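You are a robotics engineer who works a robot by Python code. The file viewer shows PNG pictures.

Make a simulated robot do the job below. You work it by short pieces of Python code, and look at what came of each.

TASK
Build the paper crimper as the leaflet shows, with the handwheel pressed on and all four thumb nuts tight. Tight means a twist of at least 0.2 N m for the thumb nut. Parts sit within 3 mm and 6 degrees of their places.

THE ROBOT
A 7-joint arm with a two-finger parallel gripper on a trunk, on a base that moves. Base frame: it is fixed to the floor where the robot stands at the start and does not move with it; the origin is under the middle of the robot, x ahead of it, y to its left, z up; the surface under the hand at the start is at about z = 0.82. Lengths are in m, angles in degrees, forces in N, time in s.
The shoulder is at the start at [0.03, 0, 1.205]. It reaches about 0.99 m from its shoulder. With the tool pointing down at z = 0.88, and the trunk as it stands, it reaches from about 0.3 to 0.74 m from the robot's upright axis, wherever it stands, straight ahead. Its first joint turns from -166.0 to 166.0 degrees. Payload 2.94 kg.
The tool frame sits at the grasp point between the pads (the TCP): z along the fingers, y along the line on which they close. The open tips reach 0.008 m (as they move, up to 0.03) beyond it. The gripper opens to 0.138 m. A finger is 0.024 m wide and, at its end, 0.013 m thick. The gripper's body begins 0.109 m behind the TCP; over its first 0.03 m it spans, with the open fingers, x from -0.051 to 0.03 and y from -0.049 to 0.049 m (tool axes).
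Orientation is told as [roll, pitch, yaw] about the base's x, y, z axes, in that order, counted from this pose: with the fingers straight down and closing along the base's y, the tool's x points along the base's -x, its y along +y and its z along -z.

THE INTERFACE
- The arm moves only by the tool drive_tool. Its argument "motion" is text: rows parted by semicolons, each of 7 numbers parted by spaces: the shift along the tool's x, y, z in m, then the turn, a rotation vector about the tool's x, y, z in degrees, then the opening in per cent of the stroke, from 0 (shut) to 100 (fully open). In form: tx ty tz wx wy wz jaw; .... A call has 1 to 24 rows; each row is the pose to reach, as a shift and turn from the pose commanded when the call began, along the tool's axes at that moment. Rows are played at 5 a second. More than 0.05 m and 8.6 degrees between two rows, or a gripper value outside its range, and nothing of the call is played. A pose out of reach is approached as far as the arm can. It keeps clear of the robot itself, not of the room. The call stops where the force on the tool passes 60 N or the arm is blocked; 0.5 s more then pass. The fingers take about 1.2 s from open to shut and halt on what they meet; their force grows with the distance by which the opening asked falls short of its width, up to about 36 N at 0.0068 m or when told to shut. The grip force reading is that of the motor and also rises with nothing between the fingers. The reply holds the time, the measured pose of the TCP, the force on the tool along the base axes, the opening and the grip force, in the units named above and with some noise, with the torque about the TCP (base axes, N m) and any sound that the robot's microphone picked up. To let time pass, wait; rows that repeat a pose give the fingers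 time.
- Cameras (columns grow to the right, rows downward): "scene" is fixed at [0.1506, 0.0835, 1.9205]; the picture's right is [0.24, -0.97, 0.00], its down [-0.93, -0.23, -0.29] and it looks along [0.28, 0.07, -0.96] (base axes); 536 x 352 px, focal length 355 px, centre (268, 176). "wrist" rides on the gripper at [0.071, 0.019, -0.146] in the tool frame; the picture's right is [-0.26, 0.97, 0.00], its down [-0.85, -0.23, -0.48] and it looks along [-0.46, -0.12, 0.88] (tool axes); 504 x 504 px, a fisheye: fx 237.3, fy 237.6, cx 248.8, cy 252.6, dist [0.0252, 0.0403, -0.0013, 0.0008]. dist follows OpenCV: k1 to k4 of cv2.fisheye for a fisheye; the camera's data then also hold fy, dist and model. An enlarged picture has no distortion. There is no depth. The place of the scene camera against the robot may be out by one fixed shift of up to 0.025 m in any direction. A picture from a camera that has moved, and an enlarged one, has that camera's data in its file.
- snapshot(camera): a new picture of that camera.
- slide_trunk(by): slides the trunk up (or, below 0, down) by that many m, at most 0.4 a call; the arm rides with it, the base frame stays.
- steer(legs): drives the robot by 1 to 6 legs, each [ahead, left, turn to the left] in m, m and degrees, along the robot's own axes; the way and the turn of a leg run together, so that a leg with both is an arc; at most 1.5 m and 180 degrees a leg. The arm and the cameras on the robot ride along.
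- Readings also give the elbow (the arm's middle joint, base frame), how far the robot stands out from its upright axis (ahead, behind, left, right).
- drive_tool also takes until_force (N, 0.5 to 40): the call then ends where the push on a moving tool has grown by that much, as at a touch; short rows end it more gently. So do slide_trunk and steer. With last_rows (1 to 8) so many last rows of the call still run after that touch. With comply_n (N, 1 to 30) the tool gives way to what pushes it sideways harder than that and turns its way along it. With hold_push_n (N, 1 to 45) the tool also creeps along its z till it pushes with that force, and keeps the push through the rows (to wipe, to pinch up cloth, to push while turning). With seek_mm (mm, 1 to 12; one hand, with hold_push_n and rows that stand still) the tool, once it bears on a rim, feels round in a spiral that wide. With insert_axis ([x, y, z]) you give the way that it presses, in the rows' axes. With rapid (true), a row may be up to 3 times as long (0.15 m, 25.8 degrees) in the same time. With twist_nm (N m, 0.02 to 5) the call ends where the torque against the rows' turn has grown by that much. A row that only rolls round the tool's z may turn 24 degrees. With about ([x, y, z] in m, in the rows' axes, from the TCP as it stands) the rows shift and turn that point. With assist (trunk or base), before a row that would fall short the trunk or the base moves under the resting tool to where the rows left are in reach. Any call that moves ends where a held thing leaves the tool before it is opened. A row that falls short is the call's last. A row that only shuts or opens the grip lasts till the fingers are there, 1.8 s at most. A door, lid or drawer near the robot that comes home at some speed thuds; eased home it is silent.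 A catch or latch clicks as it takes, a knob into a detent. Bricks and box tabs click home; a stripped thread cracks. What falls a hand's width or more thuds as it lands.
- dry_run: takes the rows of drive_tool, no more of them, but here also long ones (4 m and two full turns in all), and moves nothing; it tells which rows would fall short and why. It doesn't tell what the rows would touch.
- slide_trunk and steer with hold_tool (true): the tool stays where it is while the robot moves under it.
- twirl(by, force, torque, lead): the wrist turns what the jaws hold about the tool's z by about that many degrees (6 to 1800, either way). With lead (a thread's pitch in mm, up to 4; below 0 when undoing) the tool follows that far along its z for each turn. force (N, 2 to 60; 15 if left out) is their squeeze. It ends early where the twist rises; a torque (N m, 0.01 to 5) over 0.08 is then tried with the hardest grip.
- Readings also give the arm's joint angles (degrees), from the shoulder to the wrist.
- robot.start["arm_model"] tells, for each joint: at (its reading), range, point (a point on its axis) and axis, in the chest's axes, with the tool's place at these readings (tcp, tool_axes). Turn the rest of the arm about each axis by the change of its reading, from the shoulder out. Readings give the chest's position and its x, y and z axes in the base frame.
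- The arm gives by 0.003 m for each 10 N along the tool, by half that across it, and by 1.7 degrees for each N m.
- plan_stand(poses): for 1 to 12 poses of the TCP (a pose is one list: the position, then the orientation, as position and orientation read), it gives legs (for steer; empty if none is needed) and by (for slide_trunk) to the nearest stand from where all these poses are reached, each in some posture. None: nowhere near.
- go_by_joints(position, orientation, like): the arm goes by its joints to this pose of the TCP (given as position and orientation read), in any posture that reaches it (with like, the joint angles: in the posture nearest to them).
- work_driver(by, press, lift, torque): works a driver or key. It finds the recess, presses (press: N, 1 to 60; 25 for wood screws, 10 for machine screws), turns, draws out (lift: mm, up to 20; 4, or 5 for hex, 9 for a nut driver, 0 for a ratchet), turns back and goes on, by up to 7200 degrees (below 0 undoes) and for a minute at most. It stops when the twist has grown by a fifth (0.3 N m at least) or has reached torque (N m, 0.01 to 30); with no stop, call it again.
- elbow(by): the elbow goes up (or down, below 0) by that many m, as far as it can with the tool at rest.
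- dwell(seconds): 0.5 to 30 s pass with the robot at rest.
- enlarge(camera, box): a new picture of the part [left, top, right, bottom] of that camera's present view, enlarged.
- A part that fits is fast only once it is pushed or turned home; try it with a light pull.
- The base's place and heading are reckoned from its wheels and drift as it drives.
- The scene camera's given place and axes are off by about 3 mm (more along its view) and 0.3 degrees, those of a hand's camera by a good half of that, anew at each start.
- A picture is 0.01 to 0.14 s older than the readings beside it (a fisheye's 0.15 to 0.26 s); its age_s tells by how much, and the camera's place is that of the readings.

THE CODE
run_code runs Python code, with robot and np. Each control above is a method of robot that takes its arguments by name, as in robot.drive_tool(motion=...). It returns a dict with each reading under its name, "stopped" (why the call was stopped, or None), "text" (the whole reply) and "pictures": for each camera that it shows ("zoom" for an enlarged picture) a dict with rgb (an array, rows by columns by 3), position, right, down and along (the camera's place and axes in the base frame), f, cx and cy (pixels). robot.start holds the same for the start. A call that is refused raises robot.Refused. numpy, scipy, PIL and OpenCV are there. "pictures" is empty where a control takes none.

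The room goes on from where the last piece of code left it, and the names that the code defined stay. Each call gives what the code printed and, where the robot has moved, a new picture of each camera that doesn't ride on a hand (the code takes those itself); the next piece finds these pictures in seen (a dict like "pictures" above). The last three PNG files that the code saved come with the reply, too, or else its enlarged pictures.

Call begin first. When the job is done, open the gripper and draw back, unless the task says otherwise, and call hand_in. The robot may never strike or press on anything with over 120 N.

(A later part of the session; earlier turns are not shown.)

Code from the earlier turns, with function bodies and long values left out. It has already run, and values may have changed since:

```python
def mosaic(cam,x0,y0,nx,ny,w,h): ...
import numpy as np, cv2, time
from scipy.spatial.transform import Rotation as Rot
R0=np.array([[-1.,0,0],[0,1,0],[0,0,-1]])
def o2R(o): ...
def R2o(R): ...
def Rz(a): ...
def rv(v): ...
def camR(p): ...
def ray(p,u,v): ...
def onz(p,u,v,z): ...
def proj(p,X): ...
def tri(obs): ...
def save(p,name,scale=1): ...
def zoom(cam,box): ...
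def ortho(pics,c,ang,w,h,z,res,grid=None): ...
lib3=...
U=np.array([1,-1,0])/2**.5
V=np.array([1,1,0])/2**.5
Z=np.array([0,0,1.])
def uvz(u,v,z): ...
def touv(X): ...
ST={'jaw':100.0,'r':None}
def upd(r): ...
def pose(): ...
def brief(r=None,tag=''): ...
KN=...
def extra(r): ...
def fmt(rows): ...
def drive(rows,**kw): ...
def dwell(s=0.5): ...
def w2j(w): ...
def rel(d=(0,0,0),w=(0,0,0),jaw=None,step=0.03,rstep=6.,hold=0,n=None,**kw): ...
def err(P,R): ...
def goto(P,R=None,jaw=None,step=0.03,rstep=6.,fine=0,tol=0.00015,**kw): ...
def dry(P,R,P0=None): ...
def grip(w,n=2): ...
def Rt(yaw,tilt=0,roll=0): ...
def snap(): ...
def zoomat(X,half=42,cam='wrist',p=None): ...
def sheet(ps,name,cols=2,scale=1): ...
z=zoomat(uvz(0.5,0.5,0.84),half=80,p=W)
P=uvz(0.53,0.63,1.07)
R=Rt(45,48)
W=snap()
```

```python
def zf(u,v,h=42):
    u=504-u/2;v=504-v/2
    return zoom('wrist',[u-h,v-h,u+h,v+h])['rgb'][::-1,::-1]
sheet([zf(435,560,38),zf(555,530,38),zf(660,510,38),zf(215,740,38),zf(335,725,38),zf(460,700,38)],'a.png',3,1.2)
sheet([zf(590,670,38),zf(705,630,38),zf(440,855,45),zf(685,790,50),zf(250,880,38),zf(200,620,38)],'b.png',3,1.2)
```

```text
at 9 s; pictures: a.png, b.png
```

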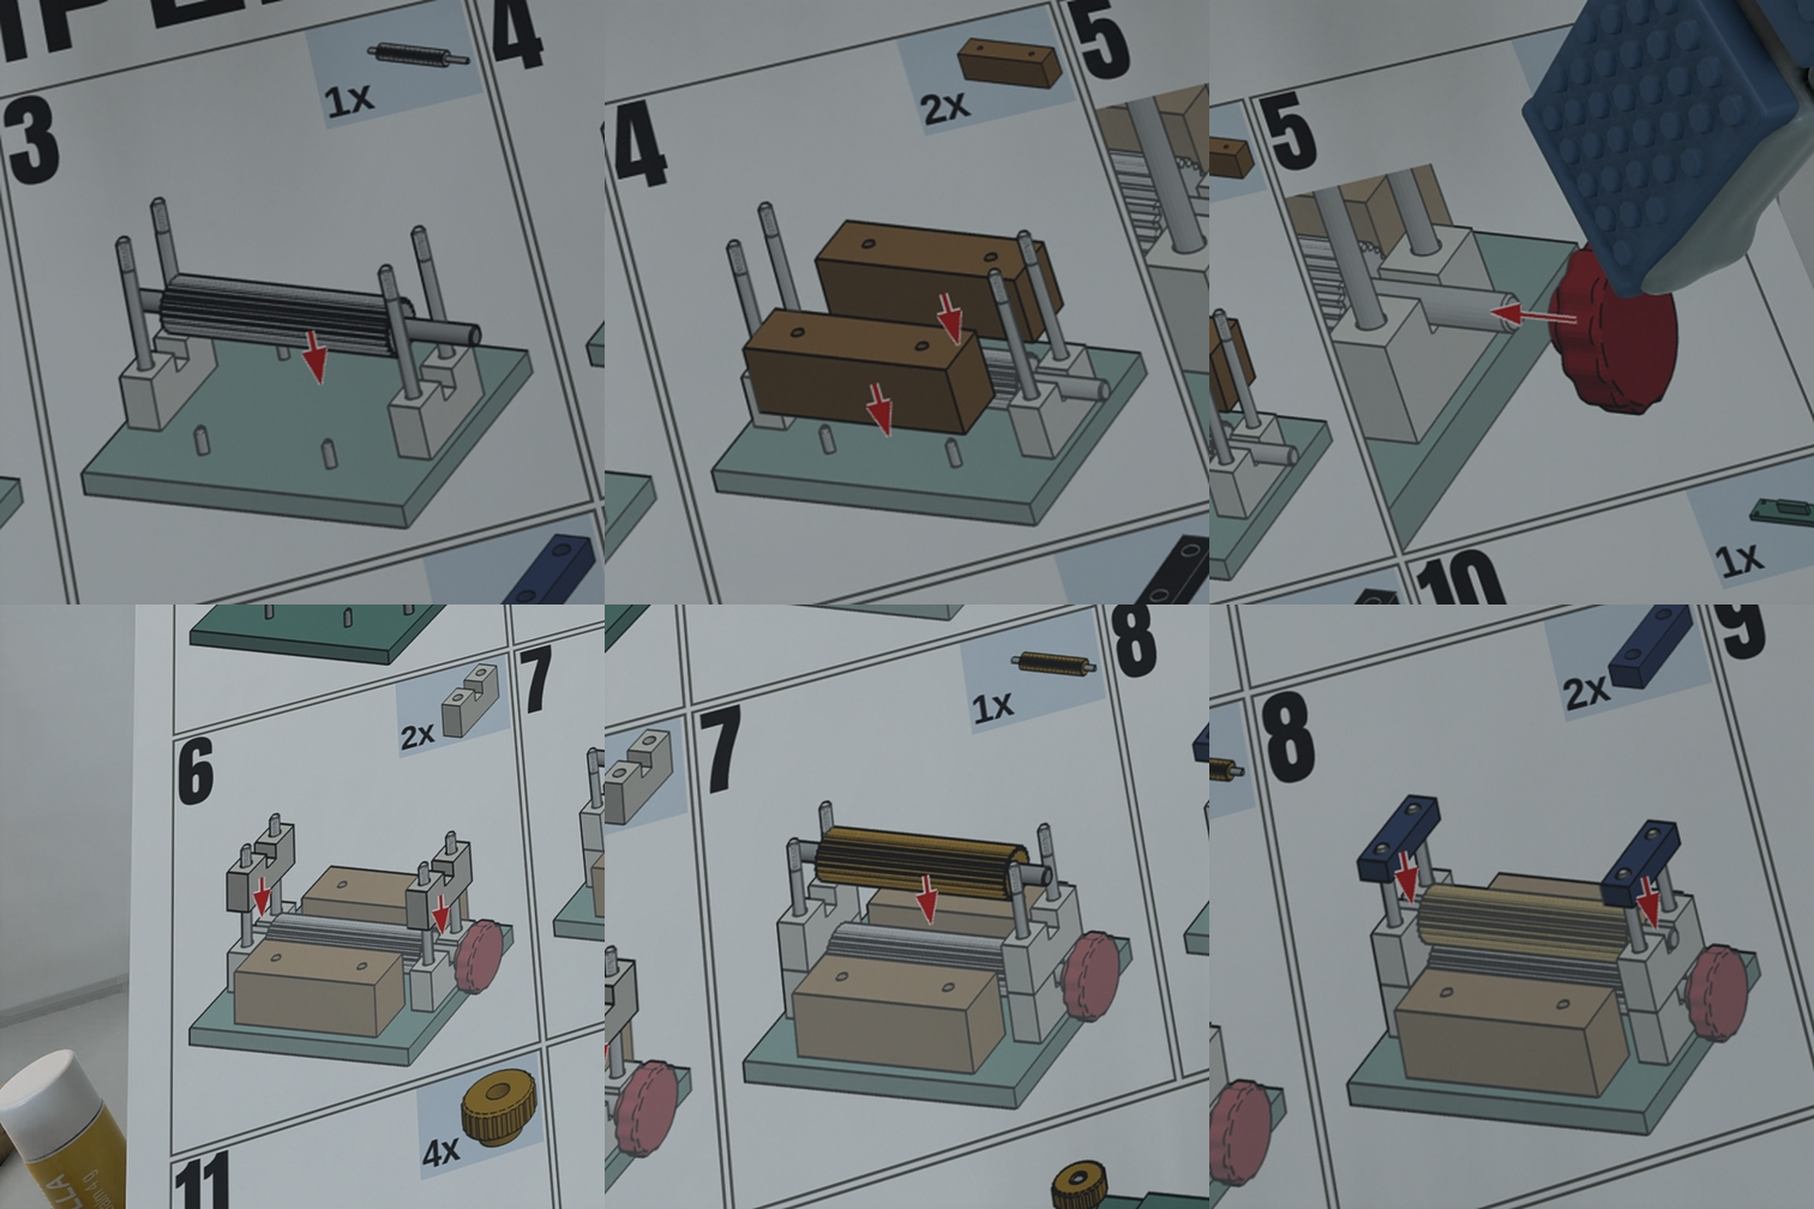

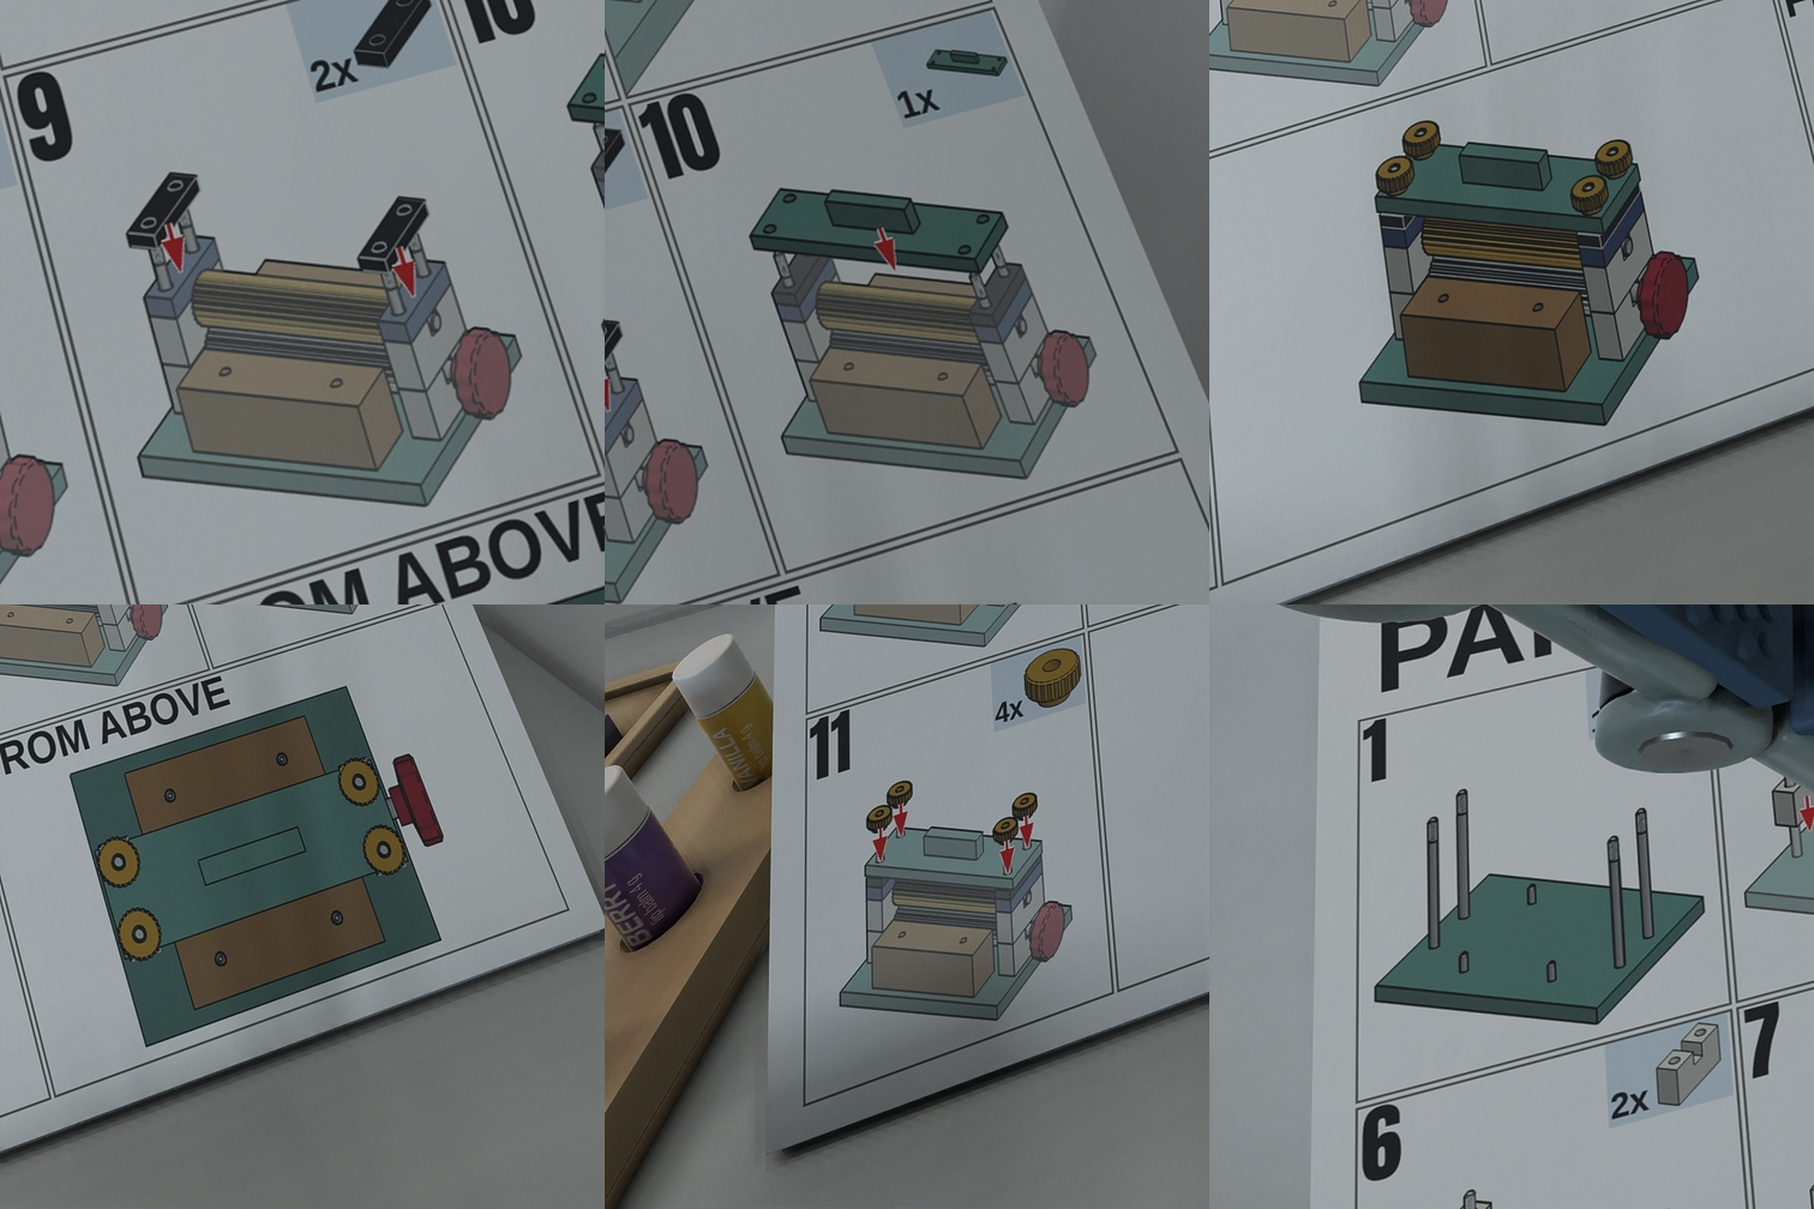

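```python
goto(uvz(0.40,0.45,1.10),Rt(45,10)); brief()
for v in (0.70,0.73,0.75,0.77):
    r=robot.plan_stand(poses=[list(uvz(-0.075,v,0.85))+[0,0,45]]); print(v,r['text'].replace('\n',' '))
for t in (5,10,15,20,25):
    r=robot.plan_stand(poses=[list(uvz(-0.075,0.778,0.85))+list(R2o(Rt(45,t)))]); print(t,r['text'].replace('\n',' '))
```

```text
t 11.3 uvz [0.3995 0.4492 1.0983] o [0.0, -10.1, 45.1] F [-0.3, -0.2, 0.0] T [0.01, 0.0, 0.01] w 0.1378 g 0.1  joints allow a turn about the tool's z of: [250.0, -170.0]
0.7 legs: [[-0.075, 0.075, 0.0], [0.0, 0.0, 15.0]] by: -0.1
0.73 legs: None by: None
0.75 legs: None by: None
0.77 legs: None by: None
5 legs: None by: None
10 legs: None by: None
15 legs: None by: None
20 legs: [] by: -0.1
25 legs: [] by: -0.1
at 11 s; pictures: scene
```

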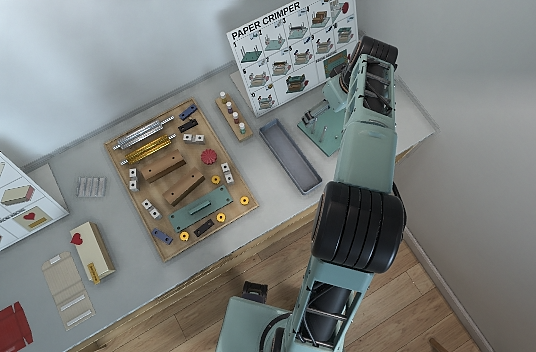

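```python
goto(uvz(0.33,0.38,1.14),Rt(30,0)); brief()
r=upd(robot.steer(legs=[[-0.014,-0.014,0],[0,0,45],[0,-0.15,0]])); print(r['text'])
print(touv(list(r['robot x, y, heading'][:2])+[0]))
```

```text
t 12.5 uvz [0.3311 0.3786 1.1431] o [-0.2, 0.0, 30.1] F [-0.8, 0.3, 1.0] T [0.01, 0.02, 0.01] w 0.1378 g 0.1  joints allow a turn about the tool's z of: [250.0, -150.0]
t: 17.0
position: [0.4263, 0.254, 1.142]
orientation: [-0.2, 0.0, 74.2]
wrist_force: [-0.3, 0.0, -0.7]
wrist_torque: [-0.01, -0.02, -0.01]
gripper_width: 0.1378
finger_force: 0.1
joint angles: [-10.4, 17.9, -7.6, 98.0, 2.5, 64.2, -27.6]
elbow: [0.1991, 0.0162, 1.5378]
trunk travel left (down, up): [-0.424, 0.029]
robot x, y, heading: [0.0968, -0.1232, 44.4]
stands out: [0.554, 0.283, 0.283, 0.283]
chest position: [0.0933, -0.1209, 1.2043]
chest axes: [[0.7132, 0.7009, 0.0], [-0.7009, 0.7132, -0.0003], [-0.0002, 0.0002, 1.0]]
[ 0.1556 -0.0187  0.    ]
at 17 s; pictures: scene
```

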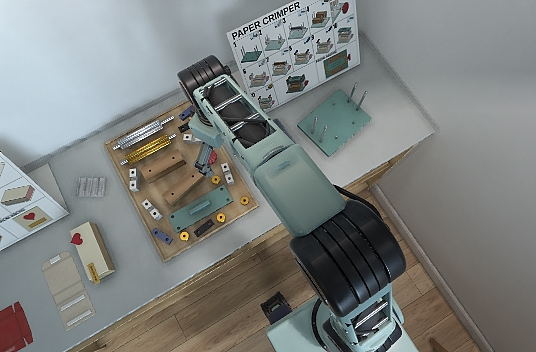

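```python
r=upd(robot.steer(legs=[[0.018,0,0]])); brief(); print(r['robot x, y, heading'],touv(list(r['robot x, y, heading'][:2])+[0]))
r=upd(robot.slide_trunk(by=-0.05)); brief(); print(r['chest position'],r['joint angles'])
for t in (10,15,20,25):
    print(t,dry(uvz(-0.075,0.778,0.85),Rt(45,t)))
print(dry(uvz(0.6,0.53,1.02),Rt(45,0)))
print(dry(uvz(0.6,0.53,0.85),Rt(45,0)))
print(dry(uvz(-0.16,0.655,0.84),Rt(45,0)))
```

```text
t 18.0 uvz [0.1218 0.4996 1.1425] o [-0.2, 0.0, 74.2] F [-0.6, 0.2, 0.4] T [-0.02, -0.01, 0.0] w 0.1378 g 0.2  
[0.1069, -0.1085, 44.3] [ 0.1523 -0.0011  0.    ]
 t 19.3 uvz [0.1213 0.4993 1.0938] o [-0.2, 0.0, 74.2] F [0.2, 0.6, 0.5] T [0.01, 0.02, -0.02] w 0.1378 g 0.0  
[0.1054, -0.109, 1.1548] [-10.3, 17.9, -7.5, 98.0, 2.4, 64.2, -27.6]
10 would fall short: row 1 (row 1: the arm is stretched; short by 0.039 m and 3.0 degrees; no clear posture reaches the last pose from here; it does with the base 0.1 m ahead and 0.0 to the left; it does with the tool turned by [30.0, 0.0, 4.0] degrees about the base axes; with assist the robot looks for a place from which the rows are in reach)
15 would fall short: row 1 (row 1: the arm is stretched; short by 0.008 m and 1.0 degrees; no clear posture reaches the last pose from here; it does with the base 0.1 m ahead and 0.0 to the left; it does with the tool turned by [15.0, 0.0, 3.0] degrees about the base axes; with assist the robot looks for a place from which the rows are in reach)
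20 every row is in reach
25 every row is in reach
every row is in reach
every row is in reach
every row is in reach
at 19 s; pictures: scene
```

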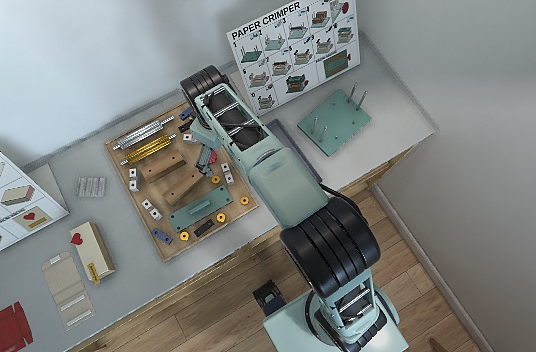

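```python
C0=uvz(0.503,0.50,0.88)
def lookpose(X,yaw,tilt,dist,roll=0,off=(0,0)):
    """TCP pose so that X lies on a ray a bit above the picture centre (clear of fingers)"""
    R=Rt(yaw,tilt,roll); cam=np.array([0.071,0.019,-0.146]); d=np.array([-0.30+off[0],-0.08+off[1],0.95]); d/=np.linalg.norm(d)
    return X-R@(cam+d*dist),R
views=[]
for yaw,tilt,dist in [(56,15,0.30),(56,-15,0.32)]:
    P,R=lookpose(C0,yaw,tilt,dist); print(touv(P),dry(P,R))
    goto(P,R,step=0.04); dwell(1); brief()
    W=snap(); W['tcp']=pose(); z=zoomat(C0,half=100,p=W); views.append((W,z))
save(views[0][1],'a.png',2); save(views[1][1],'b.png',2)
```

```text
[0.5085 0.4456 1.0095] every row is in reach
 t 22.7 uvz [0.5084 0.446  1.0091] o [0.2, -14.9, 56.0] F [-0.12, 0.29, -0.01] T [0.03, 0.03, 0.02] w 0.1378 g 0.1  
[0.4933 0.5152 1.0393] every row is in reach
 t 25.1 uvz [0.495  0.5156 1.0407] o [-0.4, 15.0, 55.8] F [-0.11, 0.27, 0.12] T [-0.01, 0.03, 0.0] w 0.1378 g 0.1
at 25 s; pictures: scene, a.png, b.png
```

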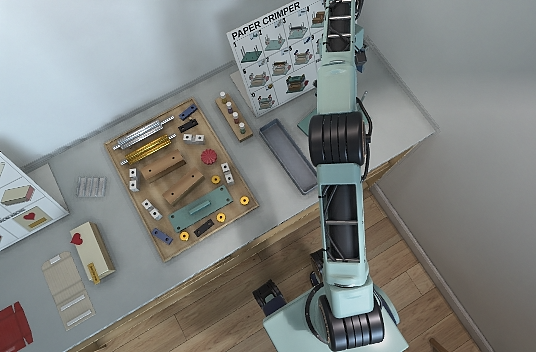

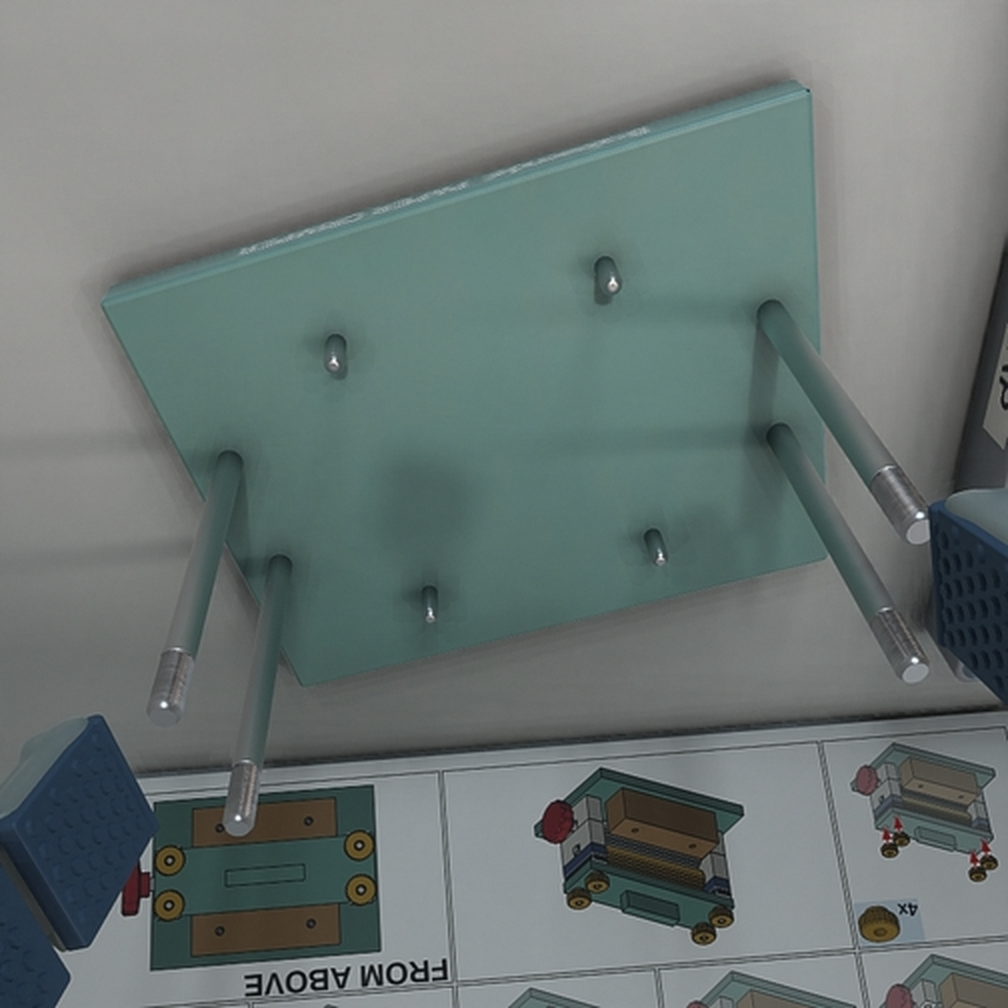

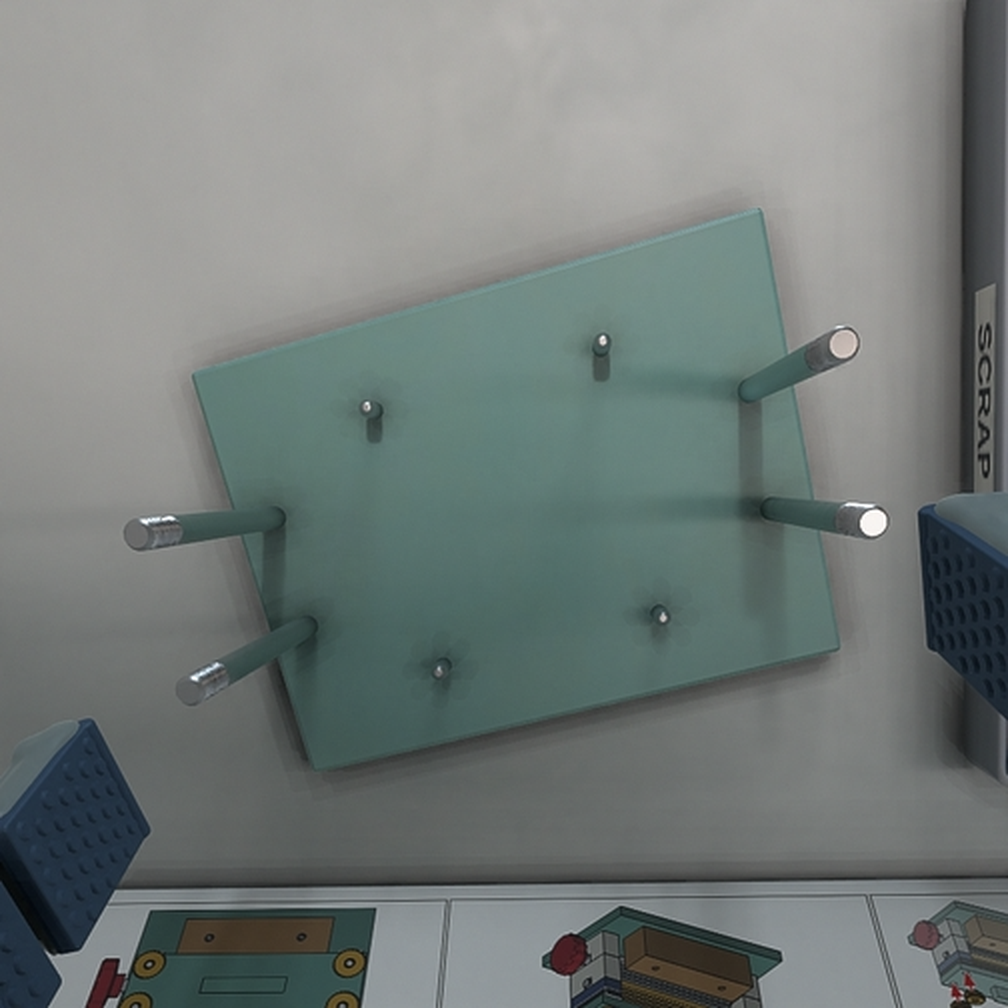

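```python
za,zb=views[0][1],views[1][1]
pts=dict(LF=((918,531),(844,343)),LB=((914,671),(873,522)),RF=((163,712),(138,534)),RB=((237,824),(189,691)),
 pLF=((613,286),(603,340)),pLB=((660,559),(663,617)),pRF=((334,364),(367,407)),pRB=((430,616),(439,673)),
 cLF=((810,91),(761,209)),cRF=((102,303),(193,377)),cRB=((302,685),(316,769)),cLB=((826,558),(838,650)))
F={}
for k,(a,b) in pts.items():
    X,e=tri([(za,a[0]/2-.25,a[1]/2-.25),(zb,b[0]/2-.25,b[1]/2-.25)]); F[k]=X; print(k,touv(X),e)
for a,b in [('LF','LB'),('RF','RB'),('LF','RF'),('LB','RB'),('pLF','pRF'),('pLF','pLB'),('cLF','cRF'),('cLF','cLB')]:
    d=F[b]-F[a]; print(a,b,np.linalg.norm(d).round(4),np.degrees(np.arctan2(d[1],d[0])).round(2))
sheet([zoomat(F[k],42) for k in ('LF','LB','RF','RB')],'a.png',2)
```

```text
LF [0.4192 0.455  0.9569] [0.28, 0.28]
LB [0.4116 0.4943 0.9562] [0.0, 0.0]
RF [0.5857 0.4858 0.9558] [0.49, 0.49]
RB [0.5786 0.5253 0.9557] [0.51, 0.51]
pLF [0.4679 0.4373 0.8541] [0.14, 0.14]
pLB [0.4512 0.5275 0.8521] [0.19, 0.19]
pRF [0.5462 0.452  0.853 ] [0.38, 0.38]
pRB [0.5297 0.543  0.8509] [0.41, 0.41]
cLF [0.4151 0.3994 0.8371] [0.09, 0.09]
cRF [0.61   0.4361 0.8351] [0.57, 0.57]
cRB [0.5822 0.5801 0.8362] [0.19, 0.19]
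cLB [0.3881 0.5452 0.8353] [0.37, 0.37]
LF LB 0.04 55.88
RF RB 0.0401 55.24
LF RF 0.1694 -34.52
LB RB 0.1698 -34.47
pLF pRF 0.0796 -34.35
pLF pLB 0.0918 55.53
cLF cRF 0.1983 -34.32
cLF cLB 0.1483 55.46
at 25 s; pictures: a.png
```

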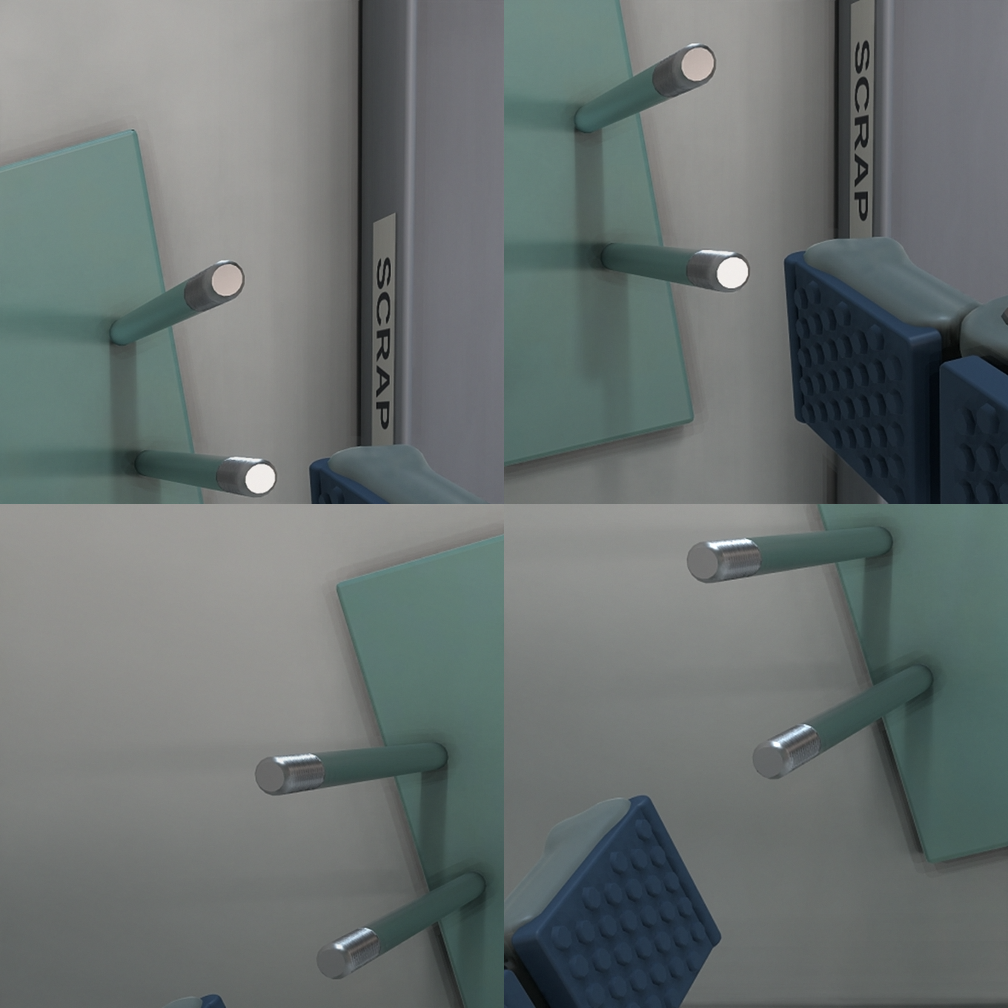

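```python
lib4=r'''
def lookpose(X,yaw,tilt,dist,roll=0,off=(0,0)):
    R=Rt(yaw,tilt,roll); cam=np.array([0.071,0.019,-0.146]); d=np.array([-0.30+off[0],-0.08+off[1],0.95]); d/=np.linalg.norm(d)
    return X-R@(cam+d*dist),R
def tiles_wrist(u0=60,u1=440,v0=30,v1=330,size=100):
    out=[]; T=pose()
    for y in np.linspace(v0,v1-size,int(np.ceil((v1-v0-size)/(size*0.8)))+1):
        for x in np.linspace(u0,u1-size,int(np.ceil((u1-u0-size)/(size*0.8)))+1):
            z=zoom('wrist',[x,y,x+size,y+size]); z['tcp']=T; out.append(z)
    return out
'''
open('lib.py','a').write(lib4); exec(lib4)
goto(uvz(0.3,0.5,1.10),Rt(45,0),step=0.04)
TV=[]
t0=time.time()
for X,yaw,tilt,dist in [(uvz(-0.03,0.52,0.85),45,-10,0.36),(uvz(-0.03,0.66,0.85),45,15,0.36)]:
    P,R=lookpose(X,yaw,tilt,dist); print(touv(P),dry(P,R))
    goto(P,R,step=0.04); dwell(1); brief()
    TV.append(tiles_wrist()); print(time.time()-t0,len(TV[-1]))
im,backA=ortho(TV[0],uvz(-0.03,0.58,0),-45,0.40,0.50,0.85,0.0004); save(im,'a.png')
im,backB=ortho(TV[1],uvz(-0.03,0.58,0),-45,0.40,0.50,0.85,0.0004); save(im,'b.png')
```

```text
[-0.0398  0.5176  1.0496] every row is in reach
 t 29.9 uvz [-0.0391  0.5197  1.0496] o [0.3, 9.9, 44.9] F [-0.15, 0.16, -0.06] T [0.0, 0.0, 0.01] w 0.1378 g 0.1  
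23.98141860961914 20
[-0.0398  0.5734  1.0299] every row is in reach
 t 32.3 uvz [-0.0399  0.5743  1.0302] o [0.1, -14.5, 45.2] F [0.09, -0.01, -0.04] T [0.02, -0.02, 0.02] w 0.1378 g 0.1  
45.98484802246094 20
at 32 s; pictures: scene, a.png, b.png
```

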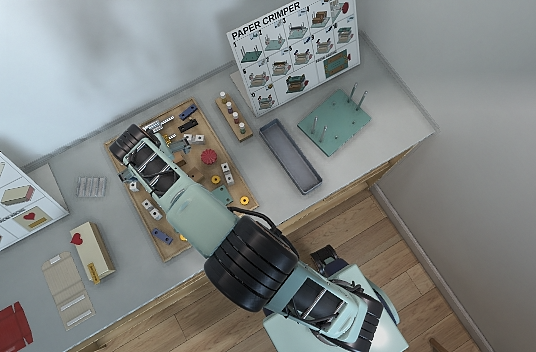

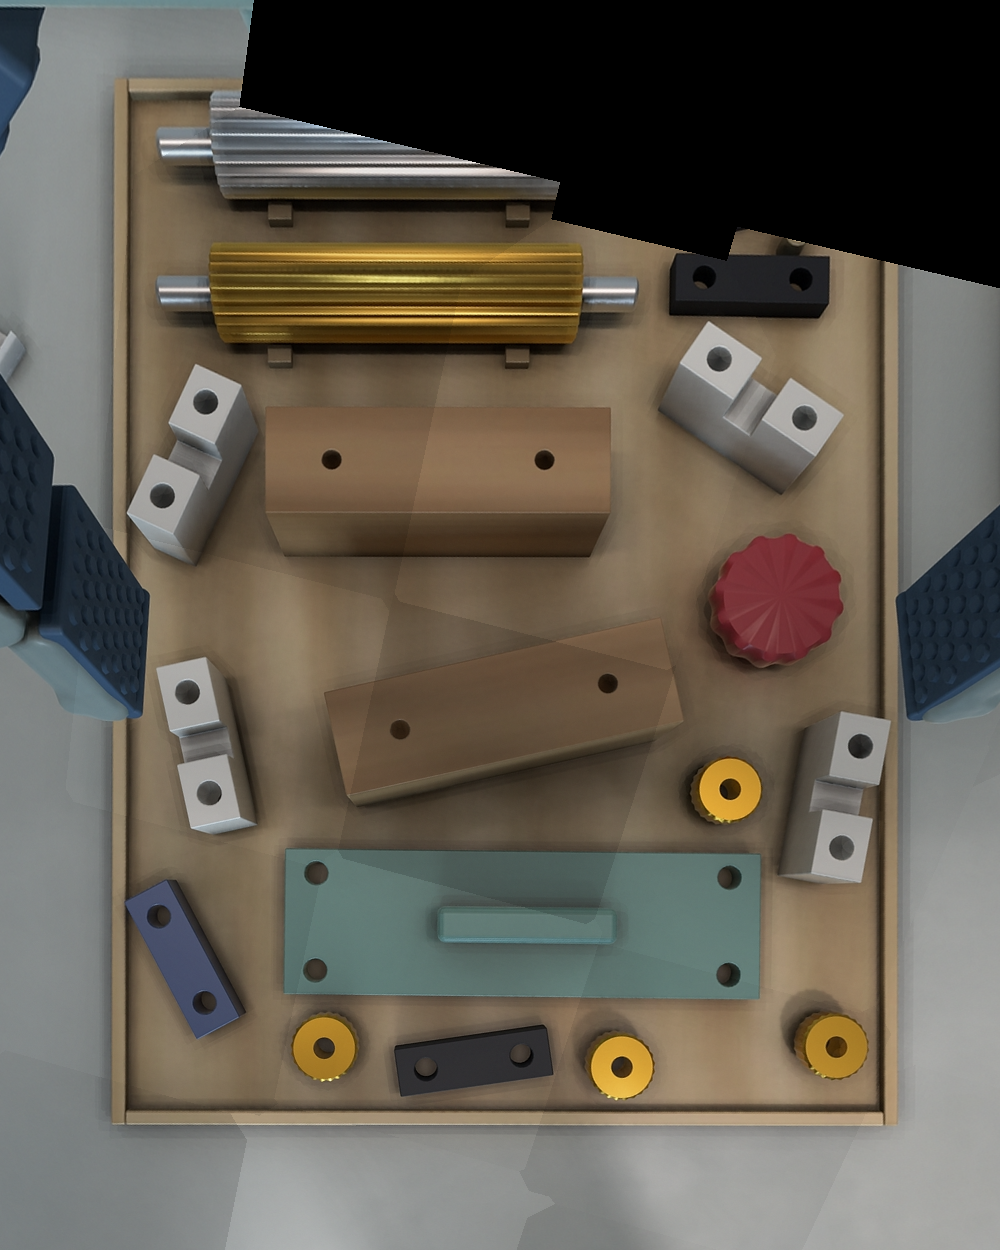

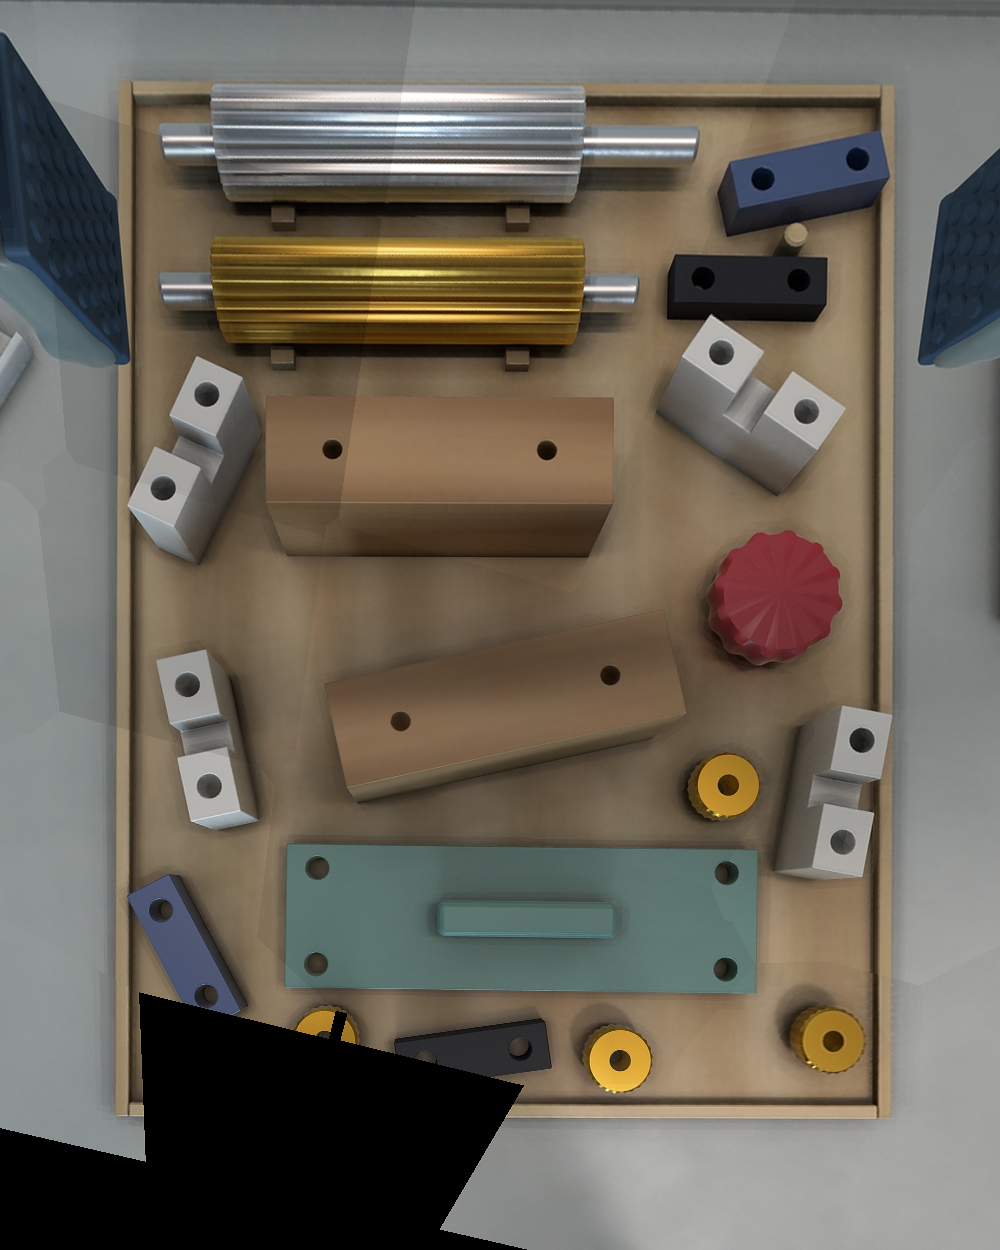

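```python
lib5=r'''
from scipy.ndimage import map_coordinates, gaussian_filter
from scipy.optimize import minimize, least_squares
def basis(n):
    n=np.array(n,float);n/=np.linalg.norm(n); a=U-n*(U@n) if abs(U@n)<0.9 else V-n*(V@n); a/=np.linalg.norm(a); return a,np.cross(n,a)
def patch(p,X,half,res,n=Z):
    a,b=basis(n); N=int(half/res); g=np.arange(-N,N+1)*res
    Q=X+g[None,:,None]*a-g[:,None,None]*b; q=proj(p,Q).astype(np.float32)
    return cv2.remap(p['rgb'],q[...,0],q[...,1],cv2.INTER_CUBIC),a,b,N
def fitcircle(p,X,r,search=0.003,sign=1,n=Z,rtol=0.15,res=0.00008,arc=None):
    """sign=1: dark inside; -1 bright inside; 0 either. Returns centre on plane, radius, score, debug image"""
    im,a,b,N=patch(p,X,r*(1+rtol)+search+0.0015,res,n)
    g=gaussian_filter(np.log(im.astype(float).mean(2)+25),2.0); gy,gx=np.gradient(g)
    th=np.linspace(0,2*np.pi,120,endpoint=False) if arc is None else np.radians(np.linspace(arc[0],arc[1],90))
    c,s=np.cos(th),-np.sin(th)
    def sc(x,y,rr,order=1):
        xx=np.add.outer(x,rr*c);yy=np.add.outer(y,rr*s)
        v=map_coordinates(gx,[yy,xx],order=order,mode='nearest')*c+map_coordinates(gy,[yy,xx],order=order,mode='nearest')*s
        v=v*sign if sign else np.abs(v)
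        return (np.sign(v)*np.sqrt(np.abs(v)+1e-4)).mean(-1)
    S=int(search/res); gg=np.arange(-S,S+1,2); xx,yy=np.meshgrid(gg+N,gg+N); best=(-9,)
    for rr in np.arange(r*(1-rtol),r*(1+rtol)+1e-9,res*1.5)/res:
        v=sc(xx.ravel().astype(float),yy.ravel().astype(float),rr,0); i=v.argmax()
        if v[i]>best[0]: best=(v[i],xx.ravel()[i],yy.ravel()[i],rr)
    x0=np.array(best[1:],float)
    o=minimize(lambda q:-sc(q[:1],q[1:2],q[2])[0],x0,method='Nelder-Mead',options=dict(xatol=0.02,fatol=1e-7,initial_simplex=np.vstack([x0,x0+np.eye(3)])))
    x,y,rr=o.x; C=X+(x-N)*res*a-(y-N)*res*b
    dbg=im.copy()
    for k in range(0,len(th),3):
        i,j=int(round(y+rr*s[k])),int(round(x+rr*c[k]))
        if 0<=i<2*N and 0<=j<2*N: dbg[i:i+2,j:j+2]=(255,0,0)
    return C,rr*res,-o.fun,dbg
CAL={'dr':np.zeros(3),'dt':np.zeros(3)}
def corr(p,cal=None):
    cal=cal or CAL; q=dict(p); raw=p.get('raw') or (np.array(p['position'],float),camR(p)); q['raw']=raw
    Rc=raw[1]@Rot.from_rotvec(cal['dr']).as_matrix(); q['position']=raw[0]+raw[1]@cal['dt']
    q['right'],q['down'],q['along']=Rc.T; return q
def inside(z,X,m=45):
    u,v=proj(z,X); return m<u<503-m and m<v<503-m
def cover(Xs,half=48,m=45):
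    """zoom pictures that cover the points; returns for each point a picture or None"""
    W=corr(snap()); tl=[];out=[]
    for X in Xs:
        u,v=proj(W,X)
        if np.hypot(u-249,v-252)>225 or v>320: out.append(None); continue
        z=next((z for z in tl if inside(z,X,m)),None)
        if z is None:
            z=corr(zoomat(X,half,p=W)); tl.append(z)
        out.append(z if inside(z,X,m*0.6) else None)
    return out
'''
open('lib.py','a').write(lib5); exec(lib5)
camA=TV[0][0]['position']
def lift(px,z):
    X=backA(*px); return camA+(X-camA)*(z-camA[2])/(X[2]-camA[2])
H={}
for k,px,z,r in [('b2a',(205,402),.858,.0045),('b2b',(162,495),.858,.0045),('b1a',(719,358),.858,.0045),('b1b',(804,418),.858,.0045),
 ('b3a',(187,692),.858,.0045),('b3b',(209,793),.858,.0045),('b4a',(860,746),.858,.0045),('b4b',(841,847),.858,.0045),
 ('w1a',(332,460),.871,.0037),('w1b',(545,460),.871,.0037),('w2a',(399,730),.871,.0037),('w2b',(608,684),.871,.0037),
 ('t1',(316,873),.84,.0047),('t2',(729,877),.84,.0047),('t3',(315,970),.84,.0047),('t4',(728,974),.84,.0047),
 ('n1',(730,790),.843,.0043),('n2',(325,1048),.843,.0043),('n3',(622,1067),.843,.0043),('n4',(836,1047),.843,.0043)]:
    H[k]=[lift(px,z),r]
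OBS=[]
def calview(keys,search=0.004):
    zs=cover([H[k][0] for k in keys],half=55); dbg=[]
    for k,z in zip(keys,zs):
        if z is None: continue
        C,r,s,d=fitcircle(z,H[k][0],H[k][1],search,res=0.0001); u,v=proj(z,C)
        OBS.append(dict(k=k,z={a:b for a,b in z.items() if a!='rgb'},uv=(u,v),s=s,r=r,view=ST['r']['t'])); dbg.append(cv2.resize(d,(120,120)))
    return dbg
keys=list(H)
rowsd=[]
for X,yaw,tilt,dist in [(uvz(-0.03,0.55,0.85),45,15,0.33),(uvz(-0.03,0.55,0.85),45,-18,0.33)]:
    P,R=lookpose(X,yaw,tilt,dist); goto(P,R,step=0.04); dwell(1)
    d=calview(keys); rowsd+=d+[np.zeros((120,120,3),np.uint8)]*(20-len(d))
sheet(rowsd,'a.png',10)
print([(o['k'],round(o['s'],2),round(o['r']*1000,2)) for o in OBS])
```

```text
[('b2a', np.float64(0.35), np.float64(4.68)), ('b2b', np.float64(0.35), np.float64(4.73)), ('b1a', np.float64(0.33), np.float64(4.73)), ('b1b', np.float64(0.33), np.float64(4.72)), ('b3a', np.float64(0.35), np.float64(4.73)), ('b3b', np.float64(0.34), np.float64(4.77)), ('b4a', np.float64(0.41), np.float64(4.75)), ('b4b', np.float64(0.34), np.float64(4.81)), ('w1a', np.float64(0.39), np.float64(3.56)), ('w1b', np.float64(0.39), np.float64(3.55)), ('w2a', np.float64(0.38), np.float64(3.59)), ('w2b', np.float64(0.4), np.float64(3.59)), ('t1', np.float64(0.3), np.float64(4.82)), ('t2', np.float64(0.33), np.float64(4.84)), ('t3', np.float64(0.3), np.float64(4.81)), ('t4', np.float64(0.33), np.float64(4.85)), ('n1', np.float64(0.36), np.float64(4.34)), ('n2', np.float64(0.48), np.float64(4.33)), ('n3', np.float64(0.46), np.float64(4.33)), ('n4', np.float64(0.34), np.float64(4.36)), ('b2a', np.float64(0.34), np.float64(4.75)), ('b2b', np.float64(0.19), np.float64(4.86)), ('b1a', np.float64(0.31), np.float64(4.79)), ('b1b', np.float64(0.3),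 np.float64(4.78)), ('b3a', np.float64(0.36), np.float64(4.77)), ('b3b', np.float64(0.33), np.float64(4.81)), ('b4a', np.float64(0.38), np.float64(4.76)), ('b4b', np.float64(0.32), np.float64(4.81)), ('w1a', np.float64(0.36), np.float64(3.63)), ('w1b', np.float64(0.36), np.float64(3.62)), ('w2a', np.float64(0.33), np.float64(3.7)), ('w2b', np.float64(0.33), np.float64(3.68)), ('t1', np.float64(0.3), np.float64(4.91)), ('t2', np.float64(0.31), np.float64(4.89)), ('t3', np.float64(0.3), np.float64(4.9)), ('t4', np.float64(0.35), np.float64(4.88)), ('n1', np.float64(0.42), np.float64(4.31)), ('n2', np.float64(0.34), np.float64(4.36)), ('n3', np.float64(0.45), np.float64(4.31)), ('n4', np.float64(0.43), np.float64(4.31))]
at 37 s; pictures: scene, a.png
```

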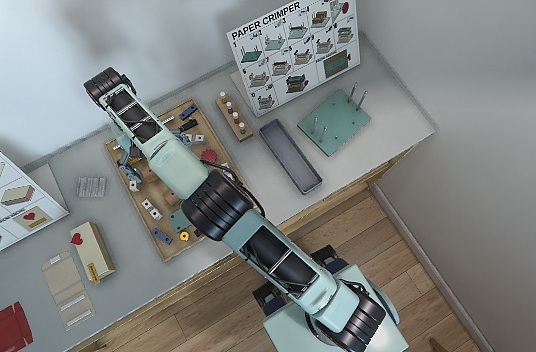

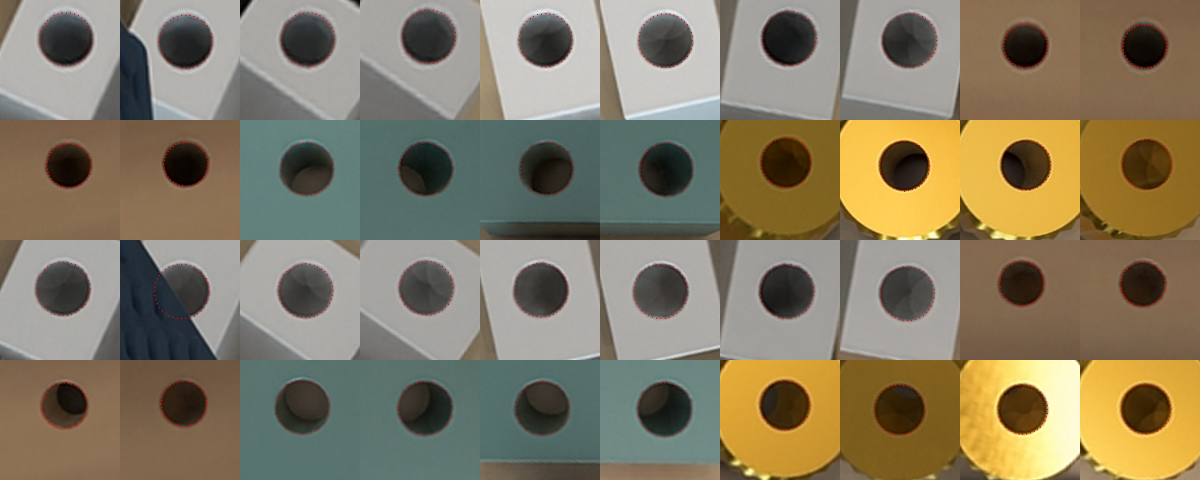

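```python
X=uvz(-0.02,0.53,0.85)
for yaw,tilt,roll,dist in [(0,0,0,0.30),(-45,-10,0,0.30),(-45,15,0,0.30),(45,0,20,0.32),(45,0,-20,0.32),(90,0,0,0.28),(135,10,0,0.30),(135,-15,0,0.32),(190,0,0,0.30)]:
    P,R=lookpose(X,yaw,tilt,dist,roll); t=dry(P,R)
    print(yaw,tilt,roll,touv(P),t[:60])
    if 'every row' not in t: continue
    goto(P,R,step=0.04,rstep=8); dwell(1)
    n=len(OBS); calview(keys); print(len(OBS)-n, ST['r']['joint angles'])
```

```text
0 0 0 [-0.037   0.5201  0.9892] every row is in reach
20 [-39.1, 35.3, -24.9, 92.7, 17.2, 56.1, 53.0]
-45 -10 0 [-0.0146  0.535   0.9904] every row is in reach
20 [-36.5, 35.5, -31.1, 95.0, 33.3, 56.2, 80.7]
-45 15 0 [-0.0744  0.535   0.9795] every row is in reach
20 [-54.5, 49.0, -39.5, 78.7, 16.3, 67.4, 106.5]
45 0 20 [0.0279 0.5049 1.0009] every row is in reach
20 [-10.1, 26.5, -7.2, 104.7, 30.1, 51.5, -16.3]
45 0 -20 [-0.0803  0.5049  0.9964] every row is in reach
20 [-47.1, 42.5, -19.2, 80.1, -4.4, 69.9, 32.7]
90 0 0 [-0.0132  0.5184  0.9701] every row is in reach
19 [-20.6, 32.8, -2.2, 96.7, 1.5, 50.2, -27.7]
135 10 0 [0.0229 0.525  0.9837] every row is in reach
20 [0.7, 31.1, 13.7, 98.7, 3.8, 49.4, -81.8]
135 -15 0 [-0.0367  0.5234  1.0093] every row is in reach
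20 [-26.5, 36.2, 2.5, 84.9, -16.2, 66.7, -54.4]
190 0 0 [-0.005   0.5427  0.9892] every row is in reach
20 [-3.3, 35.6, 20.0, 90.1, -13.5, 57.0, -118.4]
at 61 s; pictures: scene, 307_zoom.png, 308_zoom.png, 309_zoom.png
```

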